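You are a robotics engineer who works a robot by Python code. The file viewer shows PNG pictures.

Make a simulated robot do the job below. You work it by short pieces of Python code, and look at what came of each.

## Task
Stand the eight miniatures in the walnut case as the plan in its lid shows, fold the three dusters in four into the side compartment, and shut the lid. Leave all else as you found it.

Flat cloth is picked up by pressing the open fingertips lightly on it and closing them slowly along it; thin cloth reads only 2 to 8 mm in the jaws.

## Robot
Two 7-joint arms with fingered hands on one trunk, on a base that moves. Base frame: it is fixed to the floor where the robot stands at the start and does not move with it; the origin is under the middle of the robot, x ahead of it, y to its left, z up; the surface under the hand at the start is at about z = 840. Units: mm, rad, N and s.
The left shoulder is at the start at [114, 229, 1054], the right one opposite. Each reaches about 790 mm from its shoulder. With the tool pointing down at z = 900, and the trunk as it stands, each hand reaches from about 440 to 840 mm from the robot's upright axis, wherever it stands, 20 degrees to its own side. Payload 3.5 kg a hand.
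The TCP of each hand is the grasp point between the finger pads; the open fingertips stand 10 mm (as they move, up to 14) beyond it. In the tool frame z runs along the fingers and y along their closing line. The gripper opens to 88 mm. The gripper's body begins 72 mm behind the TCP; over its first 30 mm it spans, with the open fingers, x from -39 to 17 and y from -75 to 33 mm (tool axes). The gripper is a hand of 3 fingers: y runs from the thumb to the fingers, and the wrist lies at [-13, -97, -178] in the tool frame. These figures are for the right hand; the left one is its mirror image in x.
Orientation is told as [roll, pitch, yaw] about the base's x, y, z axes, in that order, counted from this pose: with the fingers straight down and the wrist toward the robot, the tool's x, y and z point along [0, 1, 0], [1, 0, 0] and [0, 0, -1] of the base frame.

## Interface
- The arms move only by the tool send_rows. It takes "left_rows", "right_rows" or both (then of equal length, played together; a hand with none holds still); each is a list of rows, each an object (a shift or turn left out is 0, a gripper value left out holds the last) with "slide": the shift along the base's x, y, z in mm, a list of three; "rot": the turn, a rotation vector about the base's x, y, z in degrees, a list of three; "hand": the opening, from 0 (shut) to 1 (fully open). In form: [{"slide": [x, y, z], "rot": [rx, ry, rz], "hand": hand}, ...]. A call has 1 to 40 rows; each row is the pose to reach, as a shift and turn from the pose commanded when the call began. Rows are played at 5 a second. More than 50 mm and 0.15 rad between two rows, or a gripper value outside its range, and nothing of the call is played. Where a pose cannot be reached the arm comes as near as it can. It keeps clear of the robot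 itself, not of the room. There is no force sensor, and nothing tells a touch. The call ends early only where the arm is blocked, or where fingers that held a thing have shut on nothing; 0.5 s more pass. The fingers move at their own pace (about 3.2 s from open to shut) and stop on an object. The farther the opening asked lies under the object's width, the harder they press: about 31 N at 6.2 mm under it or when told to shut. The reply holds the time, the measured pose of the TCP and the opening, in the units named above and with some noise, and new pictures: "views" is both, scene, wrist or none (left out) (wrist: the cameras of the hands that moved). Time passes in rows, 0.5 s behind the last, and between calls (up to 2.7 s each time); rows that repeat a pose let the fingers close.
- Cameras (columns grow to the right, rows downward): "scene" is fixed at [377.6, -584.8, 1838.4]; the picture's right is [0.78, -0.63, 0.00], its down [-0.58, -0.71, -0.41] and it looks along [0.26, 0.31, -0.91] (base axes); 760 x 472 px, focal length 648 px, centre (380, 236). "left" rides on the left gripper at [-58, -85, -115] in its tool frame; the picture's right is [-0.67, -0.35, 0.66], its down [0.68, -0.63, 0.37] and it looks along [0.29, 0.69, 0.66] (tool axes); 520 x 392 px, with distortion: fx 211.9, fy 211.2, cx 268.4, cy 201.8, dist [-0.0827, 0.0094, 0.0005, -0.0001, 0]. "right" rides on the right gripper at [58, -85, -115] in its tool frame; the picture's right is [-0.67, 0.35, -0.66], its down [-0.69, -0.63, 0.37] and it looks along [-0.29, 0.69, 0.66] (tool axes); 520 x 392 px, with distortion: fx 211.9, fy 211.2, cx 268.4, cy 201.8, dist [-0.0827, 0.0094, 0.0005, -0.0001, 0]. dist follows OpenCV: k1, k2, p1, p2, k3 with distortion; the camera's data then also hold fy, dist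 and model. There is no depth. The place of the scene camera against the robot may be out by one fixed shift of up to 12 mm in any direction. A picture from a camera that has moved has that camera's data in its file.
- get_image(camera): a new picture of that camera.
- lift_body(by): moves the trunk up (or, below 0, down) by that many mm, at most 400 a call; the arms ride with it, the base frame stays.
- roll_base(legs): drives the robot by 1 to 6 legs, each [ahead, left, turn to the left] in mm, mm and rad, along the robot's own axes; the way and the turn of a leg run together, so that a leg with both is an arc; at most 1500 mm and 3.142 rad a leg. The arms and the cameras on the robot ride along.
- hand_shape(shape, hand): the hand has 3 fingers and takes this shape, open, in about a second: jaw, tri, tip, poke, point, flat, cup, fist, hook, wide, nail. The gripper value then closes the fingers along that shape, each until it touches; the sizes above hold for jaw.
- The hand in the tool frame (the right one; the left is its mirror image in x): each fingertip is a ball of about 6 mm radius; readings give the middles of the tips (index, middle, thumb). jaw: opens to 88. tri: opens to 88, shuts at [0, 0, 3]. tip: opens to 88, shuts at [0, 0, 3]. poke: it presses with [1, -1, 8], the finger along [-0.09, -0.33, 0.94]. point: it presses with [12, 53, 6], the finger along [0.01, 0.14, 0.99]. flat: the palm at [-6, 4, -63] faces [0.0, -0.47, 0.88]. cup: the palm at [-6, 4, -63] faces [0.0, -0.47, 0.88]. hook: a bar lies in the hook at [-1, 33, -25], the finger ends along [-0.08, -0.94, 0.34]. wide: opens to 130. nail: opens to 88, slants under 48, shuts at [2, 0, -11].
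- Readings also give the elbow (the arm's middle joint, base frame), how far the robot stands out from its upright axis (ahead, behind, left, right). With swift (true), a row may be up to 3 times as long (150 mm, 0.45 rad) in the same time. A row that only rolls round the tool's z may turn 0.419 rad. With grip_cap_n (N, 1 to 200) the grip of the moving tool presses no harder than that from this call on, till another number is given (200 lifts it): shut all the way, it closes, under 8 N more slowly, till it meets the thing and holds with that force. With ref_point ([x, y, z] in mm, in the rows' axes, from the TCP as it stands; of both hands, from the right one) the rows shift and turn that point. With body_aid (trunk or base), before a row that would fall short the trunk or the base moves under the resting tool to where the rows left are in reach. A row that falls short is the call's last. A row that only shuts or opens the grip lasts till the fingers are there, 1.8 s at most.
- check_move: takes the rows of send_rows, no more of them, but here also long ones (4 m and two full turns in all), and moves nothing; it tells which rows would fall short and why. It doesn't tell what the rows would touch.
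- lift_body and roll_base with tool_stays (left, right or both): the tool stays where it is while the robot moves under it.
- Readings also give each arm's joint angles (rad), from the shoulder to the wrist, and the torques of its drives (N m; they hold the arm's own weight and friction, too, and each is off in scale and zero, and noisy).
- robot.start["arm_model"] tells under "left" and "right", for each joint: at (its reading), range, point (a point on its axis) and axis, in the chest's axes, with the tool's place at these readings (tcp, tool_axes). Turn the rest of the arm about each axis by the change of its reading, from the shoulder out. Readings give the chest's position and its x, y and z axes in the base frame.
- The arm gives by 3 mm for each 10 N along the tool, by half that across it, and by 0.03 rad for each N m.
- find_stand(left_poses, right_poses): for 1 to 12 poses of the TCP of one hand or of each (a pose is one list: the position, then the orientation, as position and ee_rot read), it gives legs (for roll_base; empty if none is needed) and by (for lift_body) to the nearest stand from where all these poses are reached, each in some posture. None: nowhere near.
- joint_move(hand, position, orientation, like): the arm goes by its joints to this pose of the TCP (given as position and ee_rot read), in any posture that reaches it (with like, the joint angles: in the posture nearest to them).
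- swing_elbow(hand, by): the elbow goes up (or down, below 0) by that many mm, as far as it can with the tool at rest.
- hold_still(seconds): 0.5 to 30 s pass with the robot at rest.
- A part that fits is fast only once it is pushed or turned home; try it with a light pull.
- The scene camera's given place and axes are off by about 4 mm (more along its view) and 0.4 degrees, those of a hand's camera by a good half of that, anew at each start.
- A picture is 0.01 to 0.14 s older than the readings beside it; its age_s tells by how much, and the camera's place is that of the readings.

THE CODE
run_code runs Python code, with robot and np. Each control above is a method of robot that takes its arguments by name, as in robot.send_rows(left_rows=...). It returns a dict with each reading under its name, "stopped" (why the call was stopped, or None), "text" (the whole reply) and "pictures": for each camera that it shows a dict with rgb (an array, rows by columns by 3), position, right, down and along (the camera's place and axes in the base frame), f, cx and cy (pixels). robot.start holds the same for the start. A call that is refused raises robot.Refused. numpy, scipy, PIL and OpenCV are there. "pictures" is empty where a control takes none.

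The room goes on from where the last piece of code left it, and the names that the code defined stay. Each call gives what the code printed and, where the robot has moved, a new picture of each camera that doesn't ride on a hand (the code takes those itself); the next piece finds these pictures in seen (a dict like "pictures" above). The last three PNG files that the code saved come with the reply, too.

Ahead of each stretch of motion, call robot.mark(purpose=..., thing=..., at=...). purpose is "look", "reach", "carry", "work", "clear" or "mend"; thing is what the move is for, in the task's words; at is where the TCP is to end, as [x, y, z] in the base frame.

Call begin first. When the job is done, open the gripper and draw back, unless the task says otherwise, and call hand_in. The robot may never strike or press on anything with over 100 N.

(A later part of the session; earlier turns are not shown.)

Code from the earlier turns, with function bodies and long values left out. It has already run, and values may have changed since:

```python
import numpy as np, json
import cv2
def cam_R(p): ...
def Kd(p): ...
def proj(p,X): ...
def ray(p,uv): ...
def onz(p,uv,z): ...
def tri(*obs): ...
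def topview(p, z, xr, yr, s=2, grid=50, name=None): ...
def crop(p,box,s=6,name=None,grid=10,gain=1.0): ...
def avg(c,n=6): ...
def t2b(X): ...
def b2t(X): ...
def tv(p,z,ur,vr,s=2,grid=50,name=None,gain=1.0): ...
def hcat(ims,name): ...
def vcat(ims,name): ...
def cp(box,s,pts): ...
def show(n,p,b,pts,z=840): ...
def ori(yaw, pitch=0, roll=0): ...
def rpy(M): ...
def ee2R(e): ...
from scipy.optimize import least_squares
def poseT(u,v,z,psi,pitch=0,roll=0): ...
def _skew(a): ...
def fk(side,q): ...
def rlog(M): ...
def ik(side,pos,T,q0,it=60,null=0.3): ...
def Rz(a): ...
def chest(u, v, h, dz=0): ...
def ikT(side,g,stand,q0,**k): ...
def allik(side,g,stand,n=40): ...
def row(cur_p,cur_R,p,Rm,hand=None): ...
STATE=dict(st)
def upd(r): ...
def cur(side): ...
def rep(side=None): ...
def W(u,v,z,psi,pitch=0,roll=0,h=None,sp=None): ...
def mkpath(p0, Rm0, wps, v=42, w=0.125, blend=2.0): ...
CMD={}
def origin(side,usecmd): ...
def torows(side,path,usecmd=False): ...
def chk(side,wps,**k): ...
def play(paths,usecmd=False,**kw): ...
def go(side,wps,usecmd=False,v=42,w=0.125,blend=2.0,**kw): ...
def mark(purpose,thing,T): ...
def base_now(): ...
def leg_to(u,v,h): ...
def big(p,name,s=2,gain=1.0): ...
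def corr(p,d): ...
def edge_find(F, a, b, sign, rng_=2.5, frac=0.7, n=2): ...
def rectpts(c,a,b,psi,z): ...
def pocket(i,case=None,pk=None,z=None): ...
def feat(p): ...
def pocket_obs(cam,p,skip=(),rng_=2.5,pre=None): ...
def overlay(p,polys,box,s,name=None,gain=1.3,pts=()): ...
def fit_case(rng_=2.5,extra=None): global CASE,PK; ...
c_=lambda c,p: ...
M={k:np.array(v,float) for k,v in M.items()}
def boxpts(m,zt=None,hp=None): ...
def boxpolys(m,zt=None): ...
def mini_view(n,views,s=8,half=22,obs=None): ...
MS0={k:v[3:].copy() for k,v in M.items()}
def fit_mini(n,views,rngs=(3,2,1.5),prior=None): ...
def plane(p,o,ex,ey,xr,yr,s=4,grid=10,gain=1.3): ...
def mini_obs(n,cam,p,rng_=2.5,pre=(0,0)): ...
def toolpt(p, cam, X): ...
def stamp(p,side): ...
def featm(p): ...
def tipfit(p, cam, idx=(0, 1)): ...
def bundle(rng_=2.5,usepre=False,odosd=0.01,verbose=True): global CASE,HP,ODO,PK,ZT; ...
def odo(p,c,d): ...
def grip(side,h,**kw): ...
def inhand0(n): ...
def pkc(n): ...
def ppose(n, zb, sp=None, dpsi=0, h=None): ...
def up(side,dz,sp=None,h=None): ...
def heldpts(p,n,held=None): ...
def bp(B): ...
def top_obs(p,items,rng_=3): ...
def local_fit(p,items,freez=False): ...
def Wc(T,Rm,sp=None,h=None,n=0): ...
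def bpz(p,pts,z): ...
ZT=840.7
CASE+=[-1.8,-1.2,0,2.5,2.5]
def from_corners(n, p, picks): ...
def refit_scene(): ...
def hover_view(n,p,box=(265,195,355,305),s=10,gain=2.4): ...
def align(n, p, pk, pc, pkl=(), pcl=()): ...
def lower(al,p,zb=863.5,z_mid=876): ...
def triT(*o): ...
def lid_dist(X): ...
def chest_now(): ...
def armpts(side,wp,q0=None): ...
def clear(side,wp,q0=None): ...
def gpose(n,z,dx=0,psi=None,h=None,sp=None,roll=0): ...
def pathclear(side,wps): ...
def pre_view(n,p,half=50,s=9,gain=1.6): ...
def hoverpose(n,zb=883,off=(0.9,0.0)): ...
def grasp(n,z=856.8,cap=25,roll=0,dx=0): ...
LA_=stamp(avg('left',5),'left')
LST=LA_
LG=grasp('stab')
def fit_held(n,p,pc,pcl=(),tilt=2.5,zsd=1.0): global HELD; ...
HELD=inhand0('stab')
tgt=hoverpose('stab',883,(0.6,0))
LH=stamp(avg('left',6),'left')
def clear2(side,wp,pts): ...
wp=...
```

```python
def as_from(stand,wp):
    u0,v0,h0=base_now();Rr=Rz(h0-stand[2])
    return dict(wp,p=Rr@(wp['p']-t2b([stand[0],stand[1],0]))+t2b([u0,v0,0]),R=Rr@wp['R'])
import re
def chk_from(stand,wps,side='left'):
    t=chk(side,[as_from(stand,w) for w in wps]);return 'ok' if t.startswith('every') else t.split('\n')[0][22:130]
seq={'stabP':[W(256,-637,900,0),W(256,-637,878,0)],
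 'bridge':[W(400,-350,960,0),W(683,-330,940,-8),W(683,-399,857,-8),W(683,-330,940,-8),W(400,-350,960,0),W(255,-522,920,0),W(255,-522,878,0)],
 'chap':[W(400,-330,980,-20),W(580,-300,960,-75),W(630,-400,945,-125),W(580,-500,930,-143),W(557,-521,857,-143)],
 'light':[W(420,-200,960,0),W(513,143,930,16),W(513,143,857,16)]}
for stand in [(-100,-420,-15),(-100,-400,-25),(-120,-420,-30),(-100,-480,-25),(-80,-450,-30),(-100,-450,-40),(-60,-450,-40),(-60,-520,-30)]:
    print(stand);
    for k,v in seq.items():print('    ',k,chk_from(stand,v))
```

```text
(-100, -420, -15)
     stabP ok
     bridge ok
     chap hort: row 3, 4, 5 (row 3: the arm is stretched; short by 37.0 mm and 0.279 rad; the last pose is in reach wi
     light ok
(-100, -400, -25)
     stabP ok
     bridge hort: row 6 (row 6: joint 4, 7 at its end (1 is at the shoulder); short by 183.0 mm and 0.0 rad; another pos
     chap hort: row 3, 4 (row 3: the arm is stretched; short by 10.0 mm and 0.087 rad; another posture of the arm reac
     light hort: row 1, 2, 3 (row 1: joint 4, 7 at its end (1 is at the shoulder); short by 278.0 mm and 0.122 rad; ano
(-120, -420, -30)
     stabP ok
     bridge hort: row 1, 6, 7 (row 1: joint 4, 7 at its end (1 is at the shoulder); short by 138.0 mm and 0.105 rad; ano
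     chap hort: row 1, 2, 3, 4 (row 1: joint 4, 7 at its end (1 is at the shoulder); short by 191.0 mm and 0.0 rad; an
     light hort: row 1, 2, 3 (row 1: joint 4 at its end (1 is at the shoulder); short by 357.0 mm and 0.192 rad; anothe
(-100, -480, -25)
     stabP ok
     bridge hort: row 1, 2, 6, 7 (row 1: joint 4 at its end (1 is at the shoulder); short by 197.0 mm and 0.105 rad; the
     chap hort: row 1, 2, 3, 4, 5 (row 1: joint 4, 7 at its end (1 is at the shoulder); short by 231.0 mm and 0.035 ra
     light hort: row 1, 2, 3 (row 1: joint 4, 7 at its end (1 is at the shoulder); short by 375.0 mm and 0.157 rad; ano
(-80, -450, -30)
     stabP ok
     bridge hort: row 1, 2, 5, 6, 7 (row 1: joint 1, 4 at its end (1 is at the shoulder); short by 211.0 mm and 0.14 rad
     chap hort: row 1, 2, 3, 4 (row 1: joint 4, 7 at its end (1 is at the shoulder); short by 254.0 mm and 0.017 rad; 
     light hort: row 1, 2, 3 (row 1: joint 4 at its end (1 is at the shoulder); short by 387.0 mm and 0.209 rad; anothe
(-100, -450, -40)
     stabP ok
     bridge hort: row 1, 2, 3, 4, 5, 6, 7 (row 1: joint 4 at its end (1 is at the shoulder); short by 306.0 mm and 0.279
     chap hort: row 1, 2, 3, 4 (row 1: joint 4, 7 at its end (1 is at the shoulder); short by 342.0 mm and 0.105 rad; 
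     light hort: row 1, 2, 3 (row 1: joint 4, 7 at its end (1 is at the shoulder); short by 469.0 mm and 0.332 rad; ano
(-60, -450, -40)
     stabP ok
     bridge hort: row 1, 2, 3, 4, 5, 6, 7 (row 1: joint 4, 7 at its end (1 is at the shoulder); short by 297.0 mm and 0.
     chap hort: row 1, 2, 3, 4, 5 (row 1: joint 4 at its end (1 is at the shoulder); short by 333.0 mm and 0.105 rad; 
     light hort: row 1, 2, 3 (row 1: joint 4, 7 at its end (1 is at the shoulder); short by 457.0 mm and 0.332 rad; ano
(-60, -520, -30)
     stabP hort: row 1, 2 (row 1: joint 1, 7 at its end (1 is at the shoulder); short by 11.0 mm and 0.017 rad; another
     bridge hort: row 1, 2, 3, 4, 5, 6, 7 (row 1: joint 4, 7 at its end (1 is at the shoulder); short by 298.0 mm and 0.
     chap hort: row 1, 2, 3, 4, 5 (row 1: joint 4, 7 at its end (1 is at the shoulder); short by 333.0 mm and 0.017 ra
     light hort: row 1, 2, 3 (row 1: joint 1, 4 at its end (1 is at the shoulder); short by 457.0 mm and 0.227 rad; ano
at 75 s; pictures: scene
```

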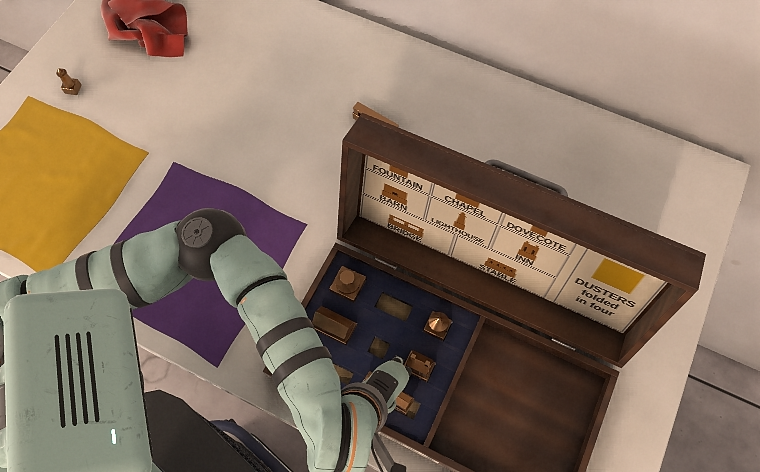

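```python
mark('carry','stable',[256,-637,880])
r=upd(robot.roll_base(legs=[leg_to(-103,-412,-15)],tool_stays='left'));CMD.clear();print(base_now());rep('left')
tgt=hoverpose('stab',882,(0.4,0.3))
print(chk('left',[tgt,ppose('stab',863)])[:100])
r=go('left',[dict(tgt,sp=12)],blend=1)
LH=stamp(avg('left',6),'left');hover_view('stab',LH,(235,185,345,300),8)
```

```text
(np.float64(-103.77556113546925), np.float64(-411.6069155286612), np.float64(-15.202421703262923))
left T [ 255.7 -629.6  915. ] roll,pitch,psi [ 1.4 -1.  -5.4] w 14.5 q [ 2.15  0.26 -1.31  1.84  2.15 -2.37  3.02] elbT [ 319. -375. 1118.]
t 77.4 stopped None
every row is in reach
left fingertips at the last pose, as now bent (base frame): [[517.0, -471.0, 8
left T [ 255.6 -641.1  897.6] roll,pitch,psi [ 2.1 -0.1  0.9] w 14.5 q [ 2.23  0.21 -1.42  1.73  2.16 -2.23  3.02] elbT [ 302. -393. 1133.]
t 78.4 stopped None
model pocket px [[335.0, 232.7], [317.5, 209.0], [256.8, 264.7], [266.2, 290.1]]
model piece px [[326.6, 228.8], [310.9, 206.8], [250.8, 263.2], [259.0, 286.8], [314.6, 222.6], [298.8, 199.7], [236.8, 260.4], [244.3, 285.4]]
at 78 s; pictures: scene, a.png
```

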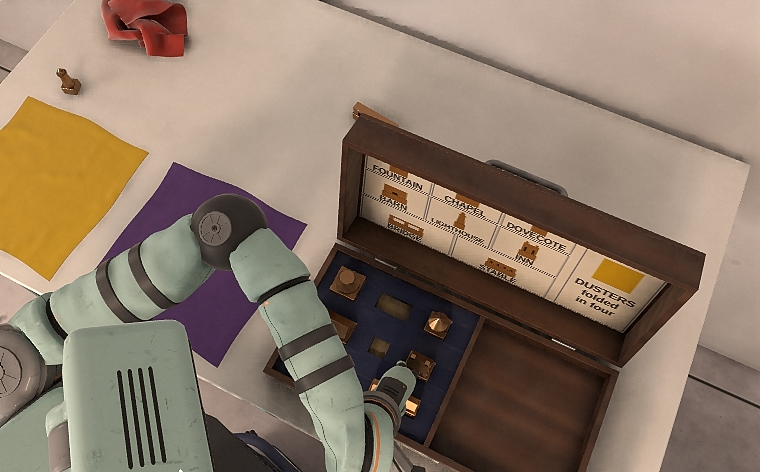

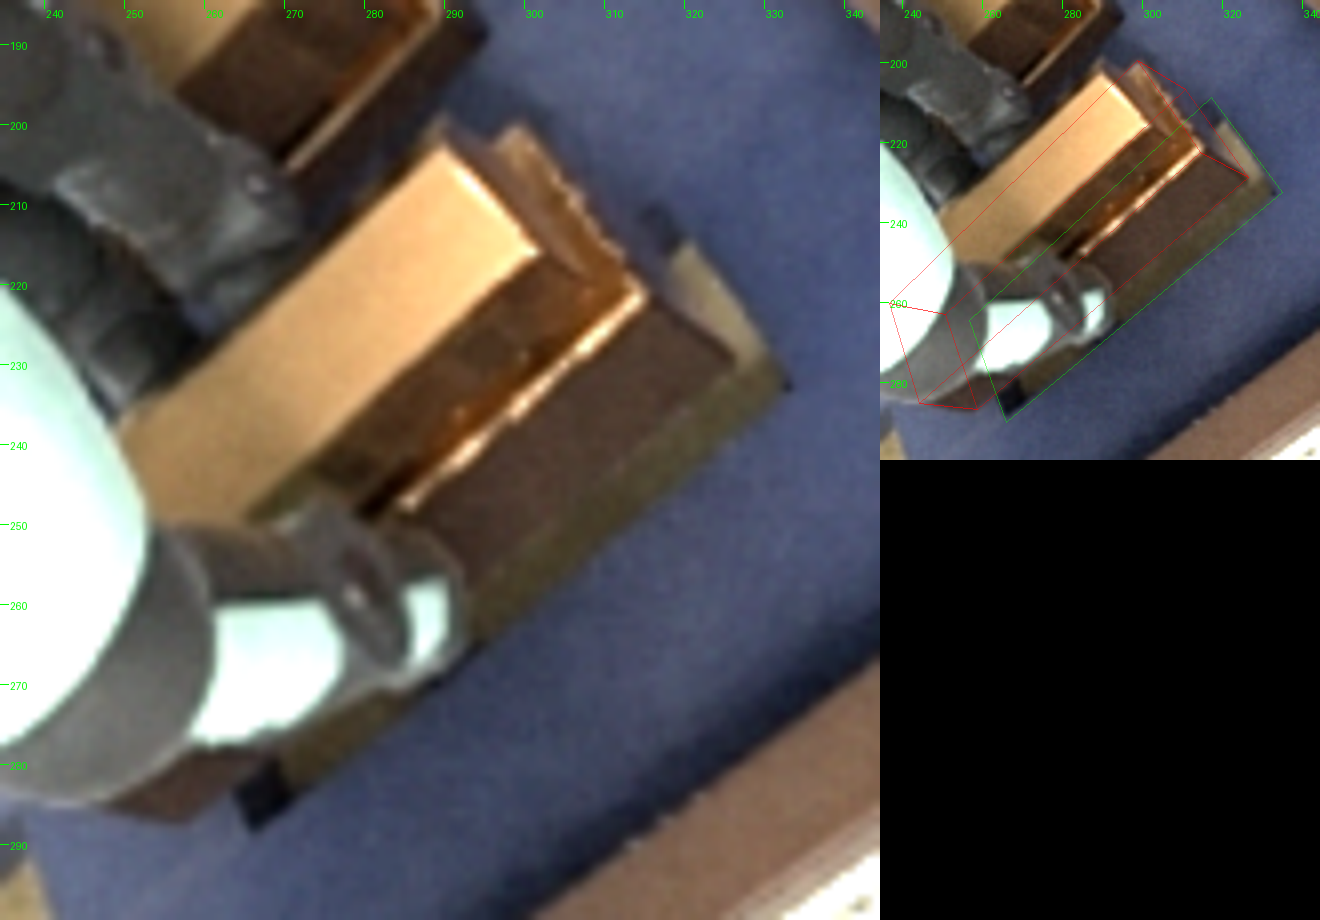

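```python
al=align('stab',LH,{0:(333.8,232.7),1:(316.7,209.3),3:(266.0,288.5)},{0:(326.6,229.3),3:(257.8,287.3),5:(299.2,199.6)},pcl=[(0,3,(293.5,258))])
lower(al,LH,865.5)
LI=stamp(avg('left',4),'left');hover_view('stab',LI,(235,185,345,300),6)
```

```text
pocket [ 2.5557e+02 -6.3689e+02 -4.6000e-01  2.5350e+01  7.5620e+01] res [ 0.  -0.1  0.1 -0.2 -0.3  0.3 -0.1 -0.4 -0.3] 
piece [ 254.82 -637.2 ] -0.41 dx [-0.16  0.22 -0.35] res [ 0.   0.1  0.9 -0.4 -0.3  0.6  0.4 -0.1]
shift [0.74 0.32] turn -0.04
want [ 256.3 -640.8  881.5]
left T [ 256.4 -639.7  888.1] roll,pitch,psi [ 2.2 -0.3  0.9] w 14.5 q [ 2.31  0.21 -1.52  1.73  2.12 -2.04  2.94] elbT [ 291. -395. 1154.]
t 80.0 stopped None
[[-14.2, 10.6, 2.6], [7.9, 15.1, 4.3], [0.8, -17.9, 2.9]]
model pocket px [[330.9, 229.2], [313.0, 204.8], [250.6, 263.3], [259.7, 289.7]]
model piece px [[326.7, 229.0], [310.9, 207.0], [250.8, 263.4], [259.0, 287.1], [314.6, 222.9], [298.8, 199.9], [236.8, 260.7], [244.3, 285.7]]
at 80 s; pictures: scene, a.png
```

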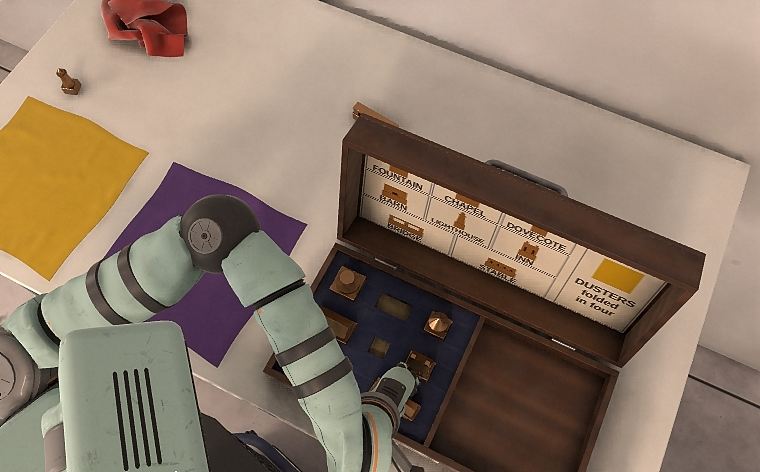

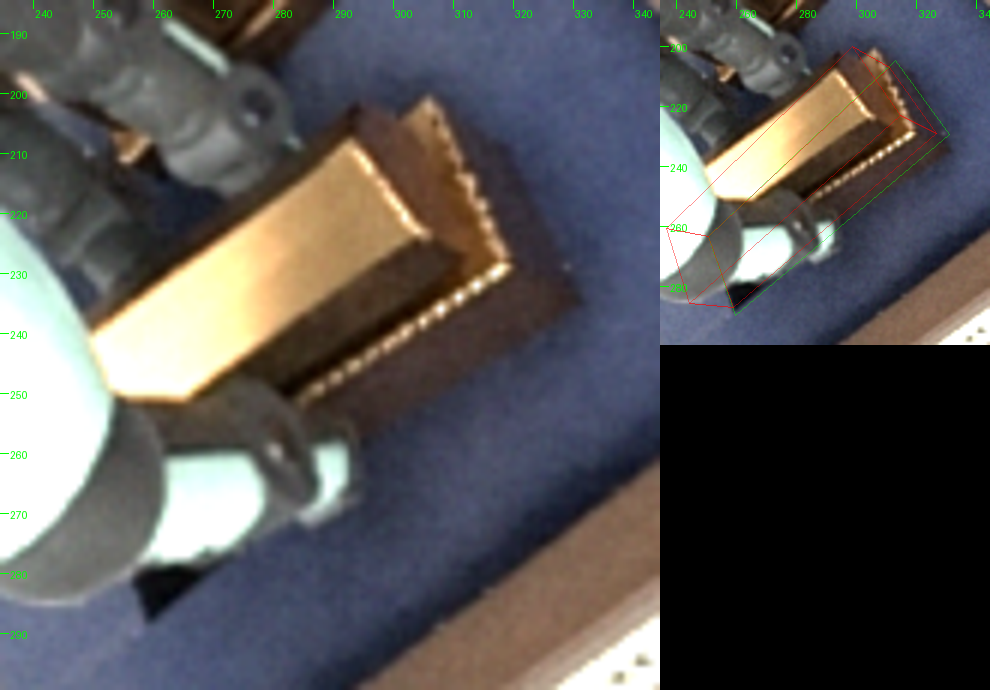

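```python
Rx=stamp(avg('right',6),'right');LI=stamp(avg('left',6),'left');print(STATE['left_joint torques'])
crop(LI,(190,140,350,300),6,'a.png',10,2.0)
cc=proj(c_('right',Rx),t2b([270,-640,890])).astype(int);print(cc)
overlay(c_('right',Rx),[pocket(5),pocket(7)],(max(0,cc[0]-60),cc[1]-65,cc[0]+70,cc[1]+45),9,'b.png',2.2)
H0=HELD
fit_held('stab',LI,{0:(331.5,234),4:(320,229),5:(306,200.3)},[(0,3,(295,258)),(4,7,(285,251.5))],tilt=6,zsd=4)
print(heldpts(LI,'stab').round(1));print(pocket(7).round(1))
```

```text
[6.37, 3.97, 1.42, -0.49, 0.44, 0.74, -0.07]
[ 36 131]
in hand: change [-3.37 -2.03 -3.35  0.12 -1.36 -8.09] res [ 0.3  0.2 -0.1 -0.3 -0.1  0.3  0.4 -0.2] t [-0.3 -2.6 12.8]
[[ 237.1 -674.4  874.9]
 [ 260.  -677.7  875.5]
 [ 270.5 -604.6  875.7]
 [ 247.6 -601.3  875.1]
 [ 236.7 -674.4  890.9]
 [ 259.6 -677.7  891.5]
 [ 270.1 -604.6  891.7]
 [ 247.2 -601.3  891.1]]
[[ 241.9 -675.3  872.1]
 [ 267.6 -675.3  872.1]
 [ 267.6 -599.   872.1]
 [ 242.  -599.   872.1]]
at 80 s; pictures: a.png, b.png
```

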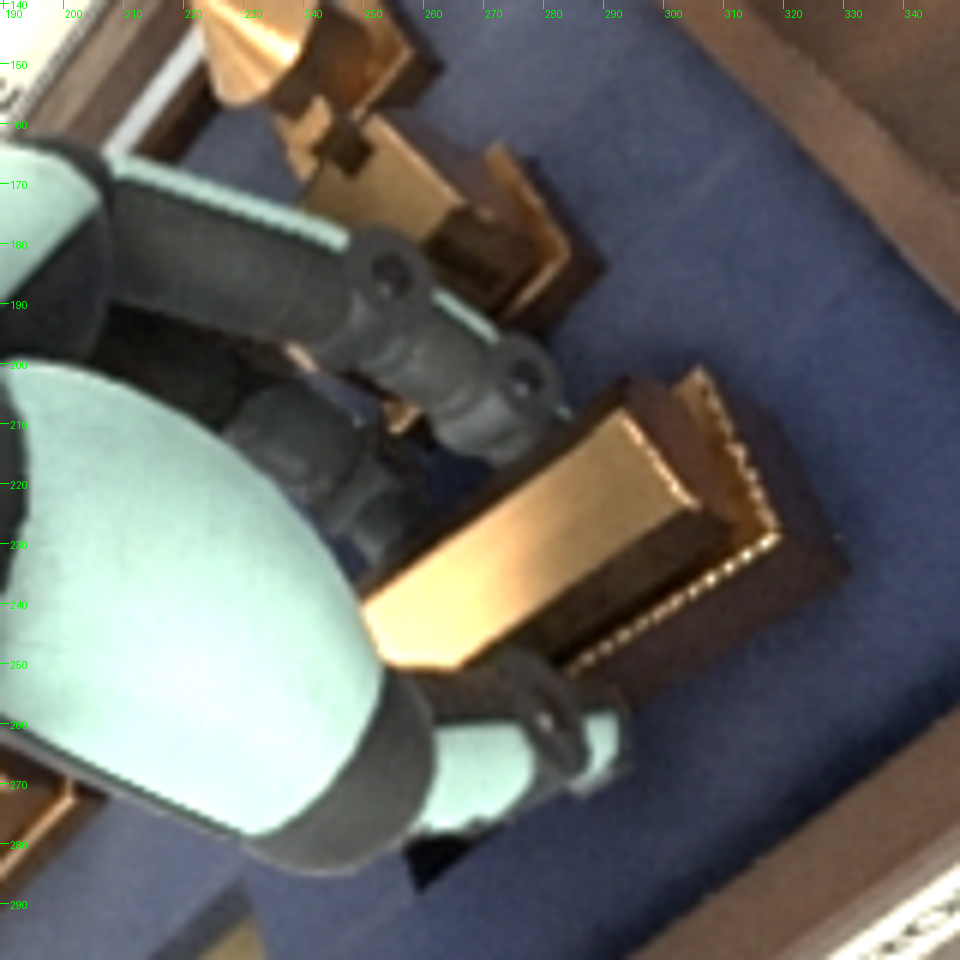

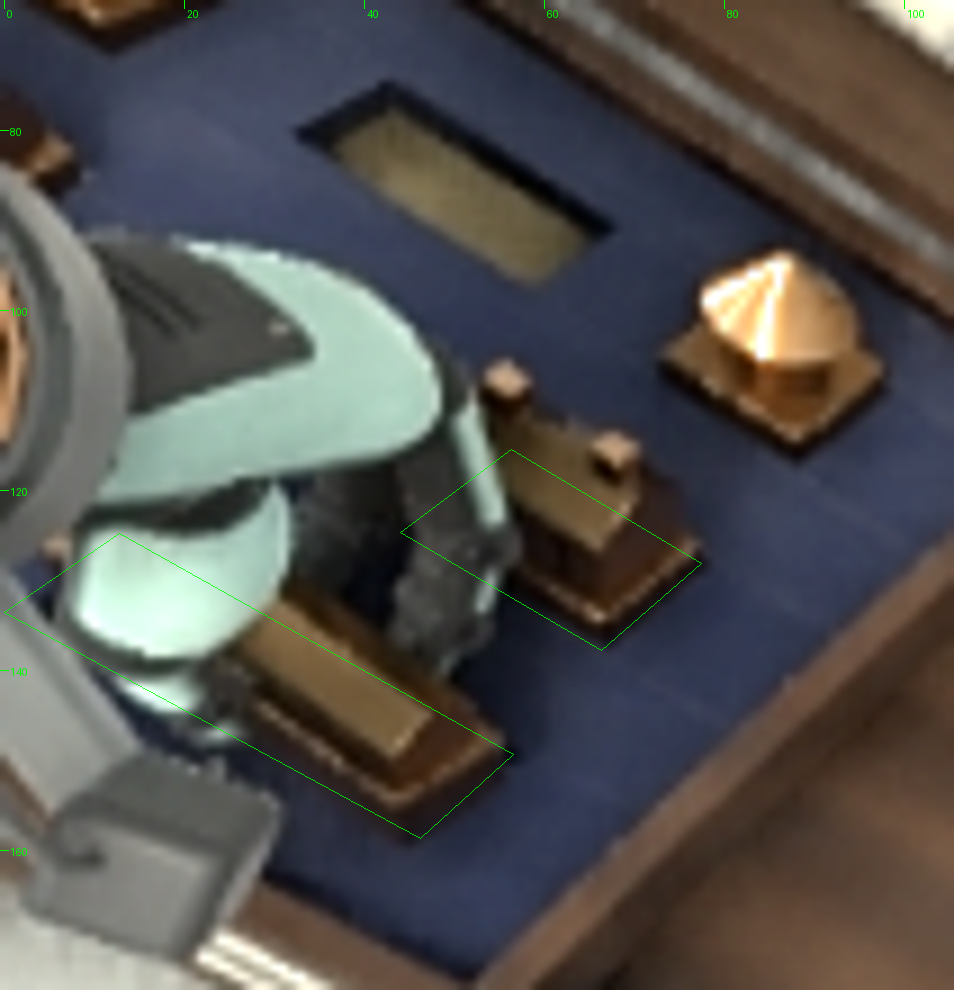

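```python
mark('mend','stable',[256,-640,895])
p,Rm=CMD['left'];pT=b2t(p)
r=go('left',[Wc([pT[0],pT[1],894],Rm,6)],usecmd=True,blend=0.5);print(STATE['left_fingertips'])
LH=stamp(avg('left',6),'left');hover_view('stab',LH,(235,185,345,300),8)
```

```text
left T [ 256.6 -640.   894.8] roll,pitch,psi [ 2.4 -0.1  0.8] w 14.3 q [ 2.38  0.22 -1.56  1.74  2.14 -1.98  2.9 ] elbT [ 283. -394. 1171.]
t 81.1 stopped None
[[-6.9, 13.7, 4.2], [8.8, 11.9, 2.6], [-6.6, -17.3, 3.0]]
model pocket px [[335.1, 231.6], [317.2, 207.7], [256.0, 264.6], [265.5, 290.4]]
model piece px [[331.8, 234.1], [317.8, 207.6], [250.7, 256.1], [256.8, 281.5], [319.8, 228.5], [305.9, 200.5], [236.6, 253.2], [242.0, 280.1]]
at 81 s; pictures: scene, a.png
```

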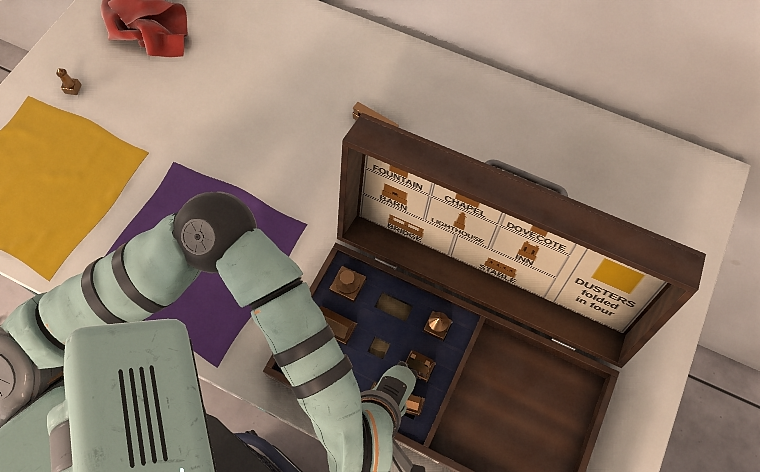

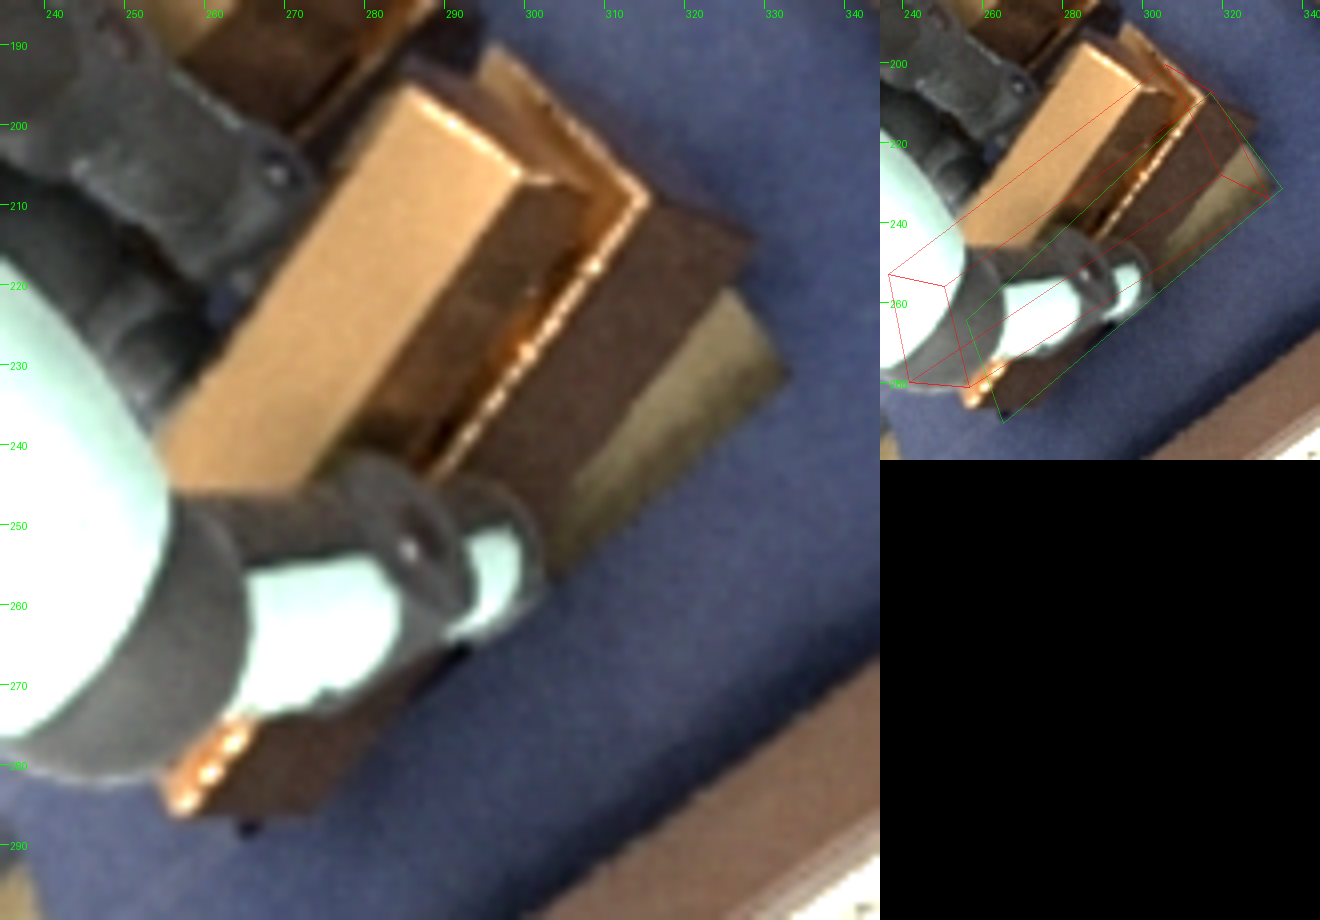

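```python
r=upd(robot.send_rows(left_rows=[{'hand':0.0}],grip_cap_n=11));print(STATE['left_fingertips'],STATE['left_gripper_width'],STATE['time'])
LH=stamp(avg('left',4),'left');hover_view('stab',LH,(235,185,345,300),8)
```

```text
[[-4.8, 14.1, 3.9], [9.4, 13.2, 3.1], [-2.5, -16.9, 2.8]] 15.0 81.8
model pocket px [[335.0, 231.5], [317.1, 207.5], [255.9, 264.5], [265.4, 290.3]]
model piece px [[331.8, 233.9], [317.8, 207.5], [250.7, 256.0], [256.9, 281.4], [319.9, 228.3], [305.9, 200.3], [236.7, 253.1], [242.1, 280.0]]
at 82 s; pictures: scene, a.png
```

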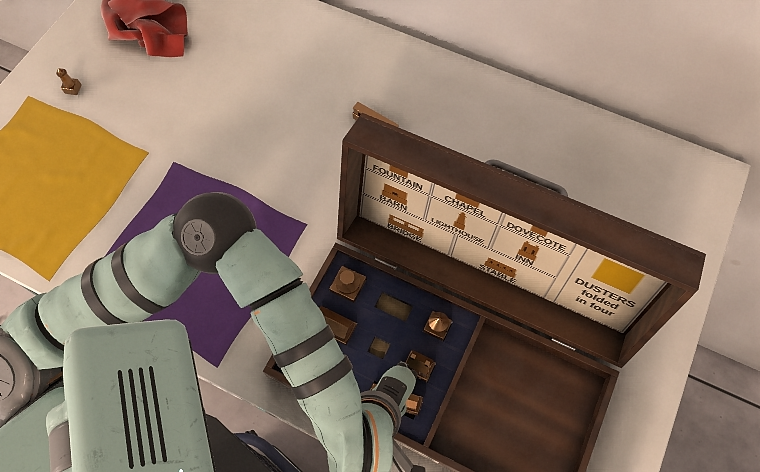

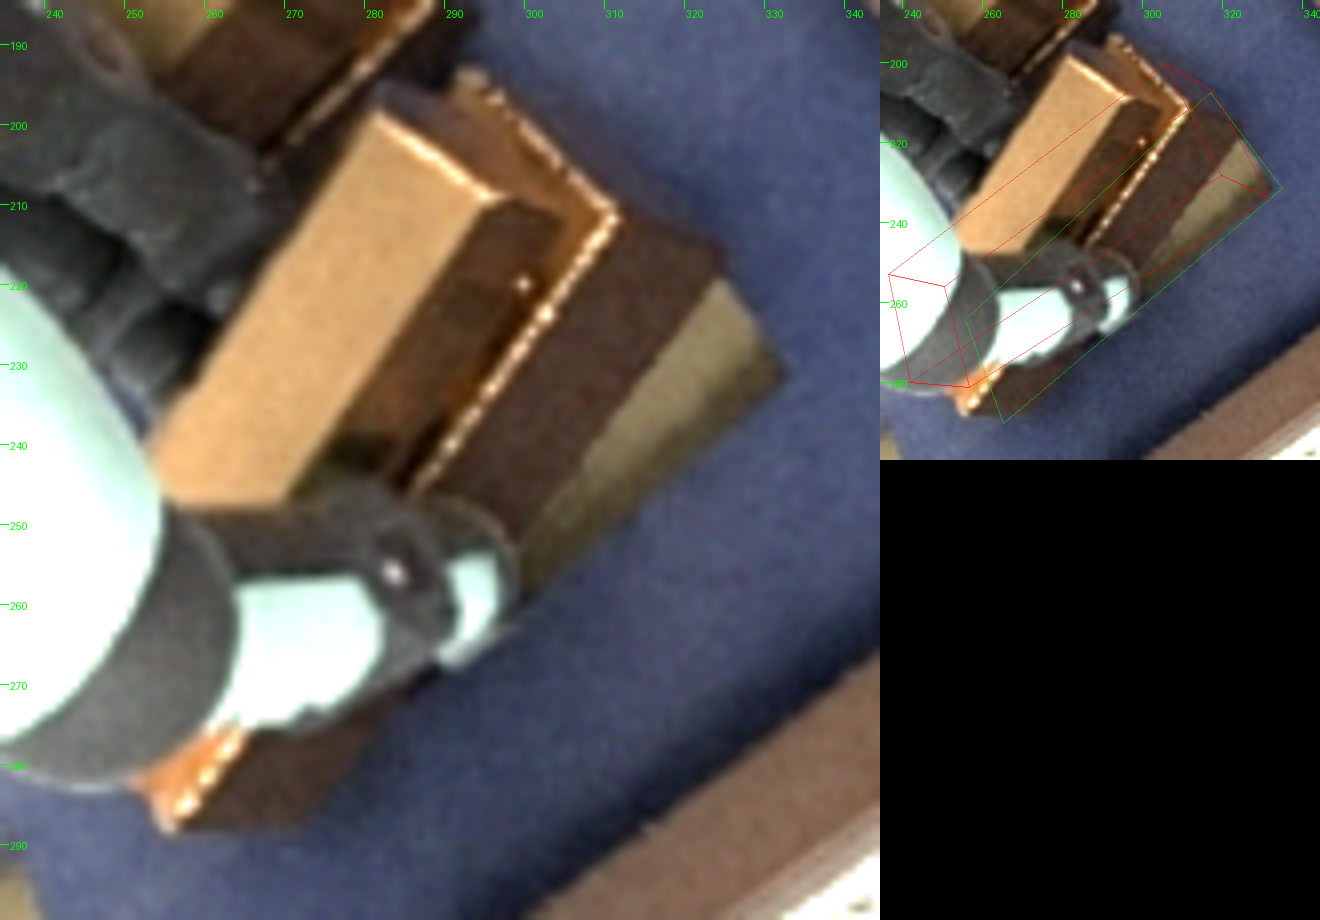

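```python
for _ in range(2): fit_held('stab',LH,{0:(325.3,216.3),3:(272,288.3),4:(312,211.2),5:(293,192.7),7:(255,288.5)},[(0,3,(301,250)),(4,7,(287,246))],tilt=5,zsd=3)
print(heldpts(LH,'stab').round(1))
tgt=hoverpose('stab',879.5,(0.8,0.2));print(chk('left',[tgt,ppose('stab',863)])[:100])
r=go('left',[dict(tgt,sp=10)],blend=1,w=0.08);print(STATE['left_fingertips'])
LH=stamp(avg('left',6),'left');hover_view('stab',LH,(235,185,345,300),8)
```

```text
in hand: change [-1.75  1.56  3.22 -7.55  0.54 16.2 ] res [ 0.7 -0.2 -0.6  0.  -0.3  0.2  0.1  0.2  0.7  0.3  0.5  0.3] t [-2.  -1.1 16. ]
in hand: change [0.05 0.06 0.13 0.04 0.06 0.05] res [ 0.7 -0.2 -0.6  0.  -0.4  0.2  0.1  0.2  0.7  0.2  0.5  0.3] t [-2.  -1.  16.1]
[[ 249.2 -679.3  883.3]
 [ 272.2 -676.   883.2]
 [ 261.9 -603.5  873.7]
 [ 239.  -606.8  873.8]
 [ 249.  -677.2  899.1]
 [ 272.  -674.   899. ]
 [ 261.7 -601.5  889.6]
 [ 238.8 -604.7  889.7]]
every row is in reach
left fingertips at the last pose, as now bent (base frame): [[516.0, -470.0, 8
left T [ 256.5 -637.7  895.5] roll,pitch,psi [ 9.6  0.5 -7.4] w 17.0 q [ 2.36  0.21 -1.54  1.7   2.15 -2.03  2.72] elbT [ 284. -397. 1165.]
t 83.0 stopped None
[[-4.8, 14.1, 3.9], [9.3, 15.1, 3.0], [-0.8, -16.4, 2.8]]
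model pocket px [[334.9, 217.9], [313.8, 198.7], [265.4, 267.5], [278.5, 291.1]]
model piece px [[326.1, 216.2], [307.4, 198.5], [259.9, 266.7], [271.5, 288.4], [311.7, 211.5], [293.2, 193.0], [245.0, 265.9], [255.7, 288.8]]
at 83 s; pictures: scene, a.png
```

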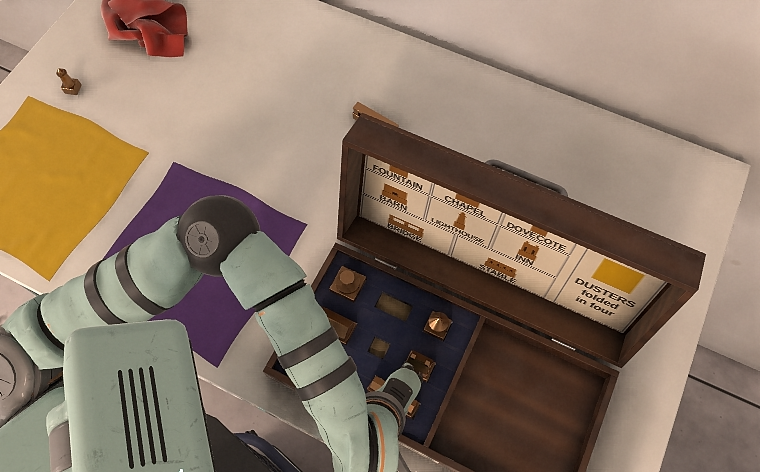

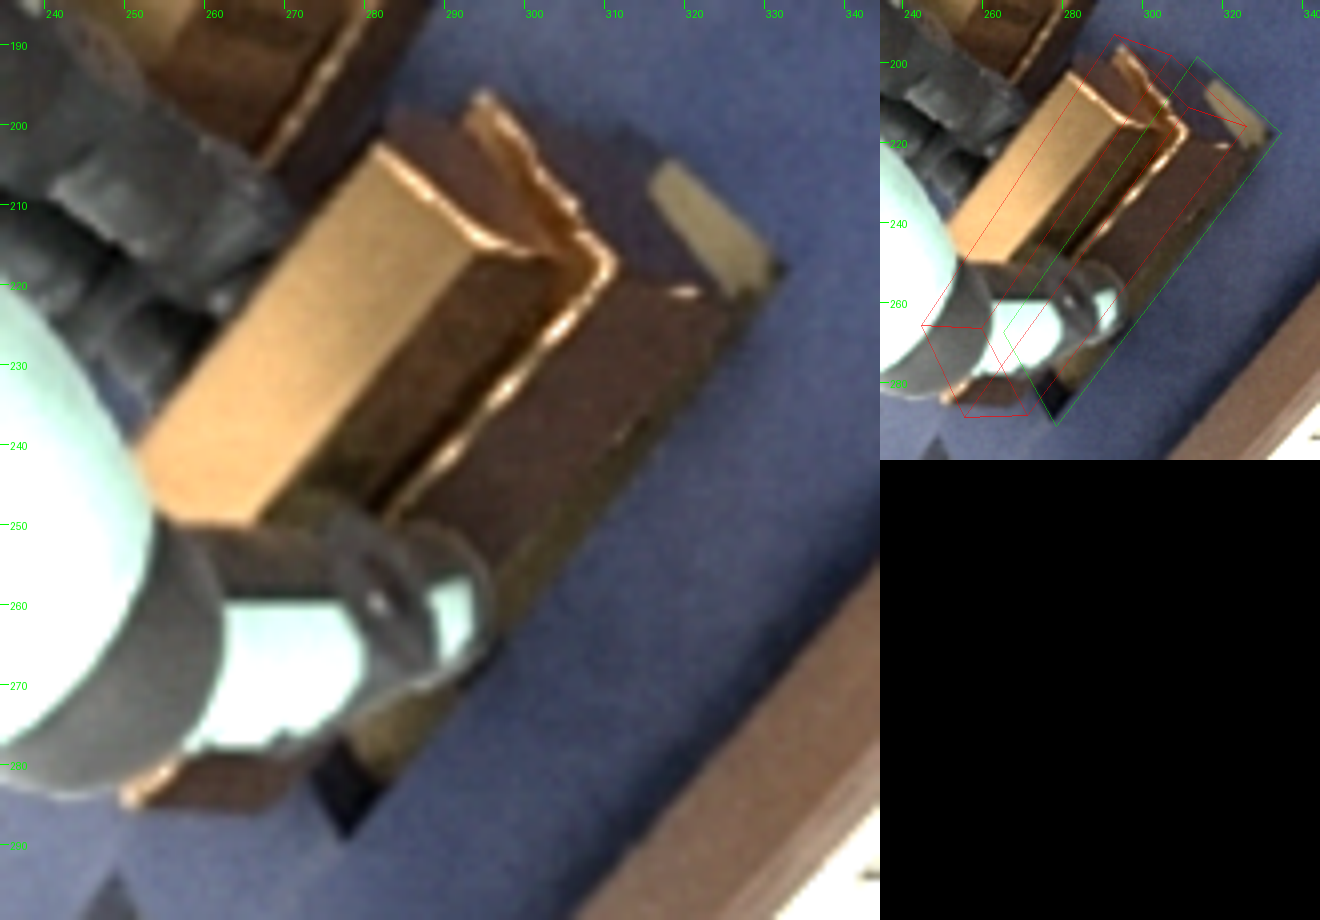

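```python
for _ in range(2): fit_held('stab',LH,{0:(325.5,221.8),3:(267,285.8),4:(311.6,217.6),5:(295,195.3),7:(249.7,285)},[(0,3,(296,255.5)),(4,7,(285,247.5)),(0,1,(315.5,208))],tilt=5,zsd=3)
print(heldpts(LH,'stab').round(1));print(bpz(LH,[(333.3,218),(313,199.8),(277.7,289.3)],CASE[3]))
tgt=hoverpose('stab',878.5,(0.8,0.2));print(chk('left',[tgt,ppose('stab',863)])[:100])
r=go('left',[dict(tgt,sp=10)],blend=1,w=0.08);print(STATE['left_fingertips'])
LH=stamp(avg('left',6),'left');hover_view('stab',LH,(235,185,345,300),8)
```

```text
in hand: change [ 1.12 -0.06 -1.12 -0.02  1.36 -6.59] res [ 0.8  0.5 -0.5 -0.1 -0.3 -0.1  0.2 -0.1  0.9  0.5  0.7  0.4 -0.2] t [-0.9 -1.1 15. ]
in hand: change [-0.02 -0.03 -0.04 -0.02  0.01 -0.02] res [ 0.8  0.5 -0.5 -0.1 -0.3 -0.1  0.1 -0.1  0.9  0.5  0.7  0.4 -0.2] t [-0.9 -1.1 15. ]
[[ 239.6 -671.1  881. ]
 [ 262.6 -673.9  880.5]
 [ 271.5 -600.6  880.2]
 [ 248.5 -597.8  880.7]
 [ 240.  -671.1  897. ]
 [ 263.  -673.9  896.5]
 [ 271.9 -600.6  896.2]
 [ 248.9 -597.8  896.7]]
[[242.9, -674.4], [267.6, -674.2], [243.6, -599.1]]
every row is in reach
left fingertips at the last pose, as now bent (base frame): [[516.0, -469.0, 8
left T [ 256.7 -639.   892.9] roll,pitch,psi [ 9.8 -0.7 -0.6] w 17.2 q [ 2.24  0.15 -1.45  1.64  2.25 -2.31  2.96] elbT [ 291. -407. 1132.]
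t 84.3 stopped None
[[-4.8, 14.1, 3.9], [9.3, 15.1, 3.0], [1.2, -17.4, 2.8]]
model pocket px [[334.0, 225.0], [315.2, 201.6], [261.5, 263.8], [271.7, 289.1]]
model piece px [[326.2, 222.2], [309.7, 200.9], [257.4, 262.5], [266.3, 285.7], [311.1, 217.4], [295.1, 195.1], [242.4, 261.0], [250.4, 285.5]]
at 84 s; pictures: scene, a.png
```

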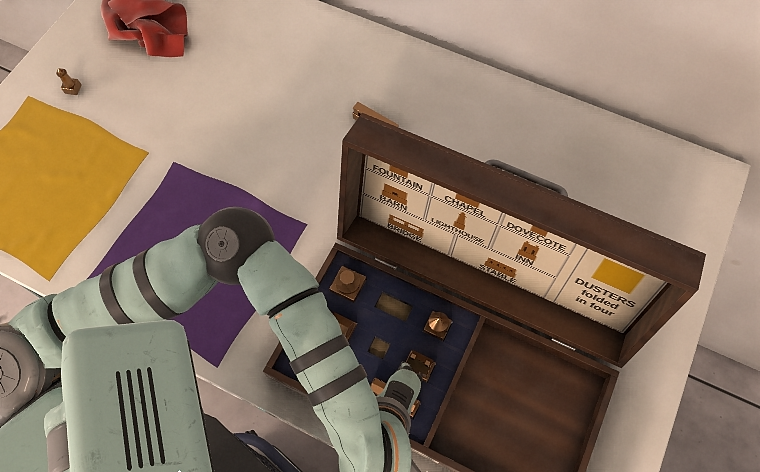

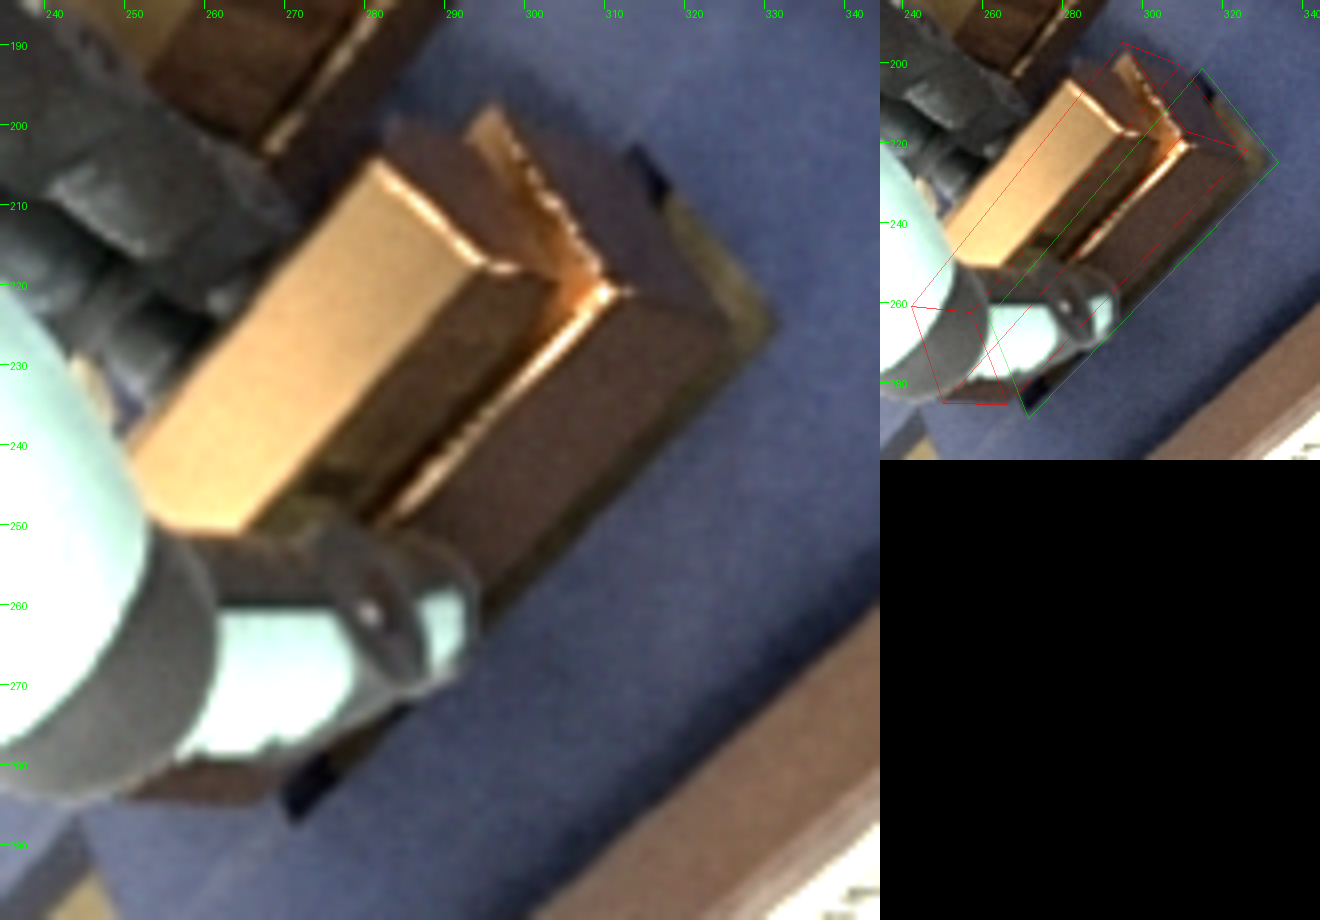

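```python
for _ in range(2): fit_held('stab',LH,{0:(325.7,225.6),3:(266,285.2),4:(311.4,221),5:(296,197.3)},[(0,3,(295.5,257)),(4,7,(285,248.5)),(0,1,(317.5,212))],tilt=3,zsd=2)
print(heldpts(LH,'stab').round(1));print(bpz(LH,[(332,224.8),(314,202.3),(271.3,287.5)],CASE[3]))
Rx=stamp(avg('right',6),'right')
cc=proj(c_('right',Rx),t2b([270,-640,890])).astype(int)
overlay(c_('right',Rx),[pocket(5),pocket(7)]+[(x,(255,0,0,110)) for x in bp(heldpts(LH,'stab'))],(max(0,cc[0]-60),cc[1]-35,cc[0]+50,cc[1]+45),10,'b.png',2.4)
```

```text
in hand: change [ 0.75 -0.29  1.01 -0.65  0.43 -2.22] res [ 0.8 -0.1  0.1  0.1 -0.2  0.  -0.   0.1  0.6  0.  -0.3] t [-0.1 -1.4 16. ]
in hand: change [0.05 0.07 0.14 0.03 0.06 0.03] res [ 0.8 -0.1  0.1  0.1 -0.3  0.   0.   0.1  0.6  0.  -0.3] t [-0.1 -1.3 16.1]
[[ 242.5 -672.8  877.6]
 [ 265.7 -673.7  877.3]
 [ 268.6 -600.   876.4]
 [ 245.5 -599.   876.7]
 [ 242.7 -672.6  893.6]
 [ 265.9 -673.5  893.3]
 [ 268.8 -599.8  892.4]
 [ 245.7 -598.8  892.7]]
[[243.2, -674.3], [268.0, -674.2], [243.4, -599.2]]
at 84 s; pictures: b.png
```

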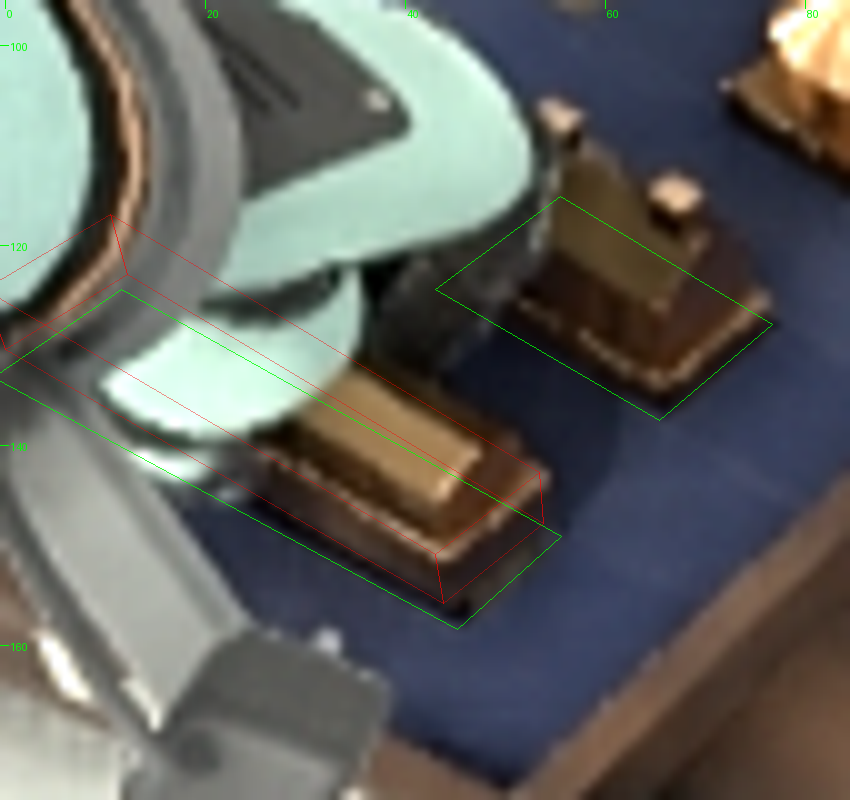

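```python
tgt=hoverpose('stab',874.8,(0.9,0.4));tgt['n']=2
r=go('left',[dict(tgt,sp=5)],blend=0.5);print(STATE['left_fingertips'])
LH=stamp(avg('left',6),'left');hover_view('stab',LH,(235,185,345,300),8,3.0)
```

```text
left T [ 256.  -638.8  892.1] roll,pitch,psi [10.2 -1.1  0.7] w 17.2 q [ 2.23  0.14 -1.44  1.63  2.28 -2.37  3.01] elbT [ 290. -410. 1127.]
t 85.2 stopped None
[[-4.8, 14.1, 3.9], [9.3, 15.1, 3.0], [1.2, -17.4, 2.8]]
model pocket px [[333.5, 224.9], [315.3, 200.9], [261.1, 262.0], [270.7, 287.5]]
model piece px [[326.5, 225.5], [310.9, 203.0], [258.0, 261.8], [266.1, 285.2], [311.2, 221.0], [296.1, 197.4], [243.0, 260.3], [250.2, 284.9]]
at 85 s; pictures: scene, a.png
```

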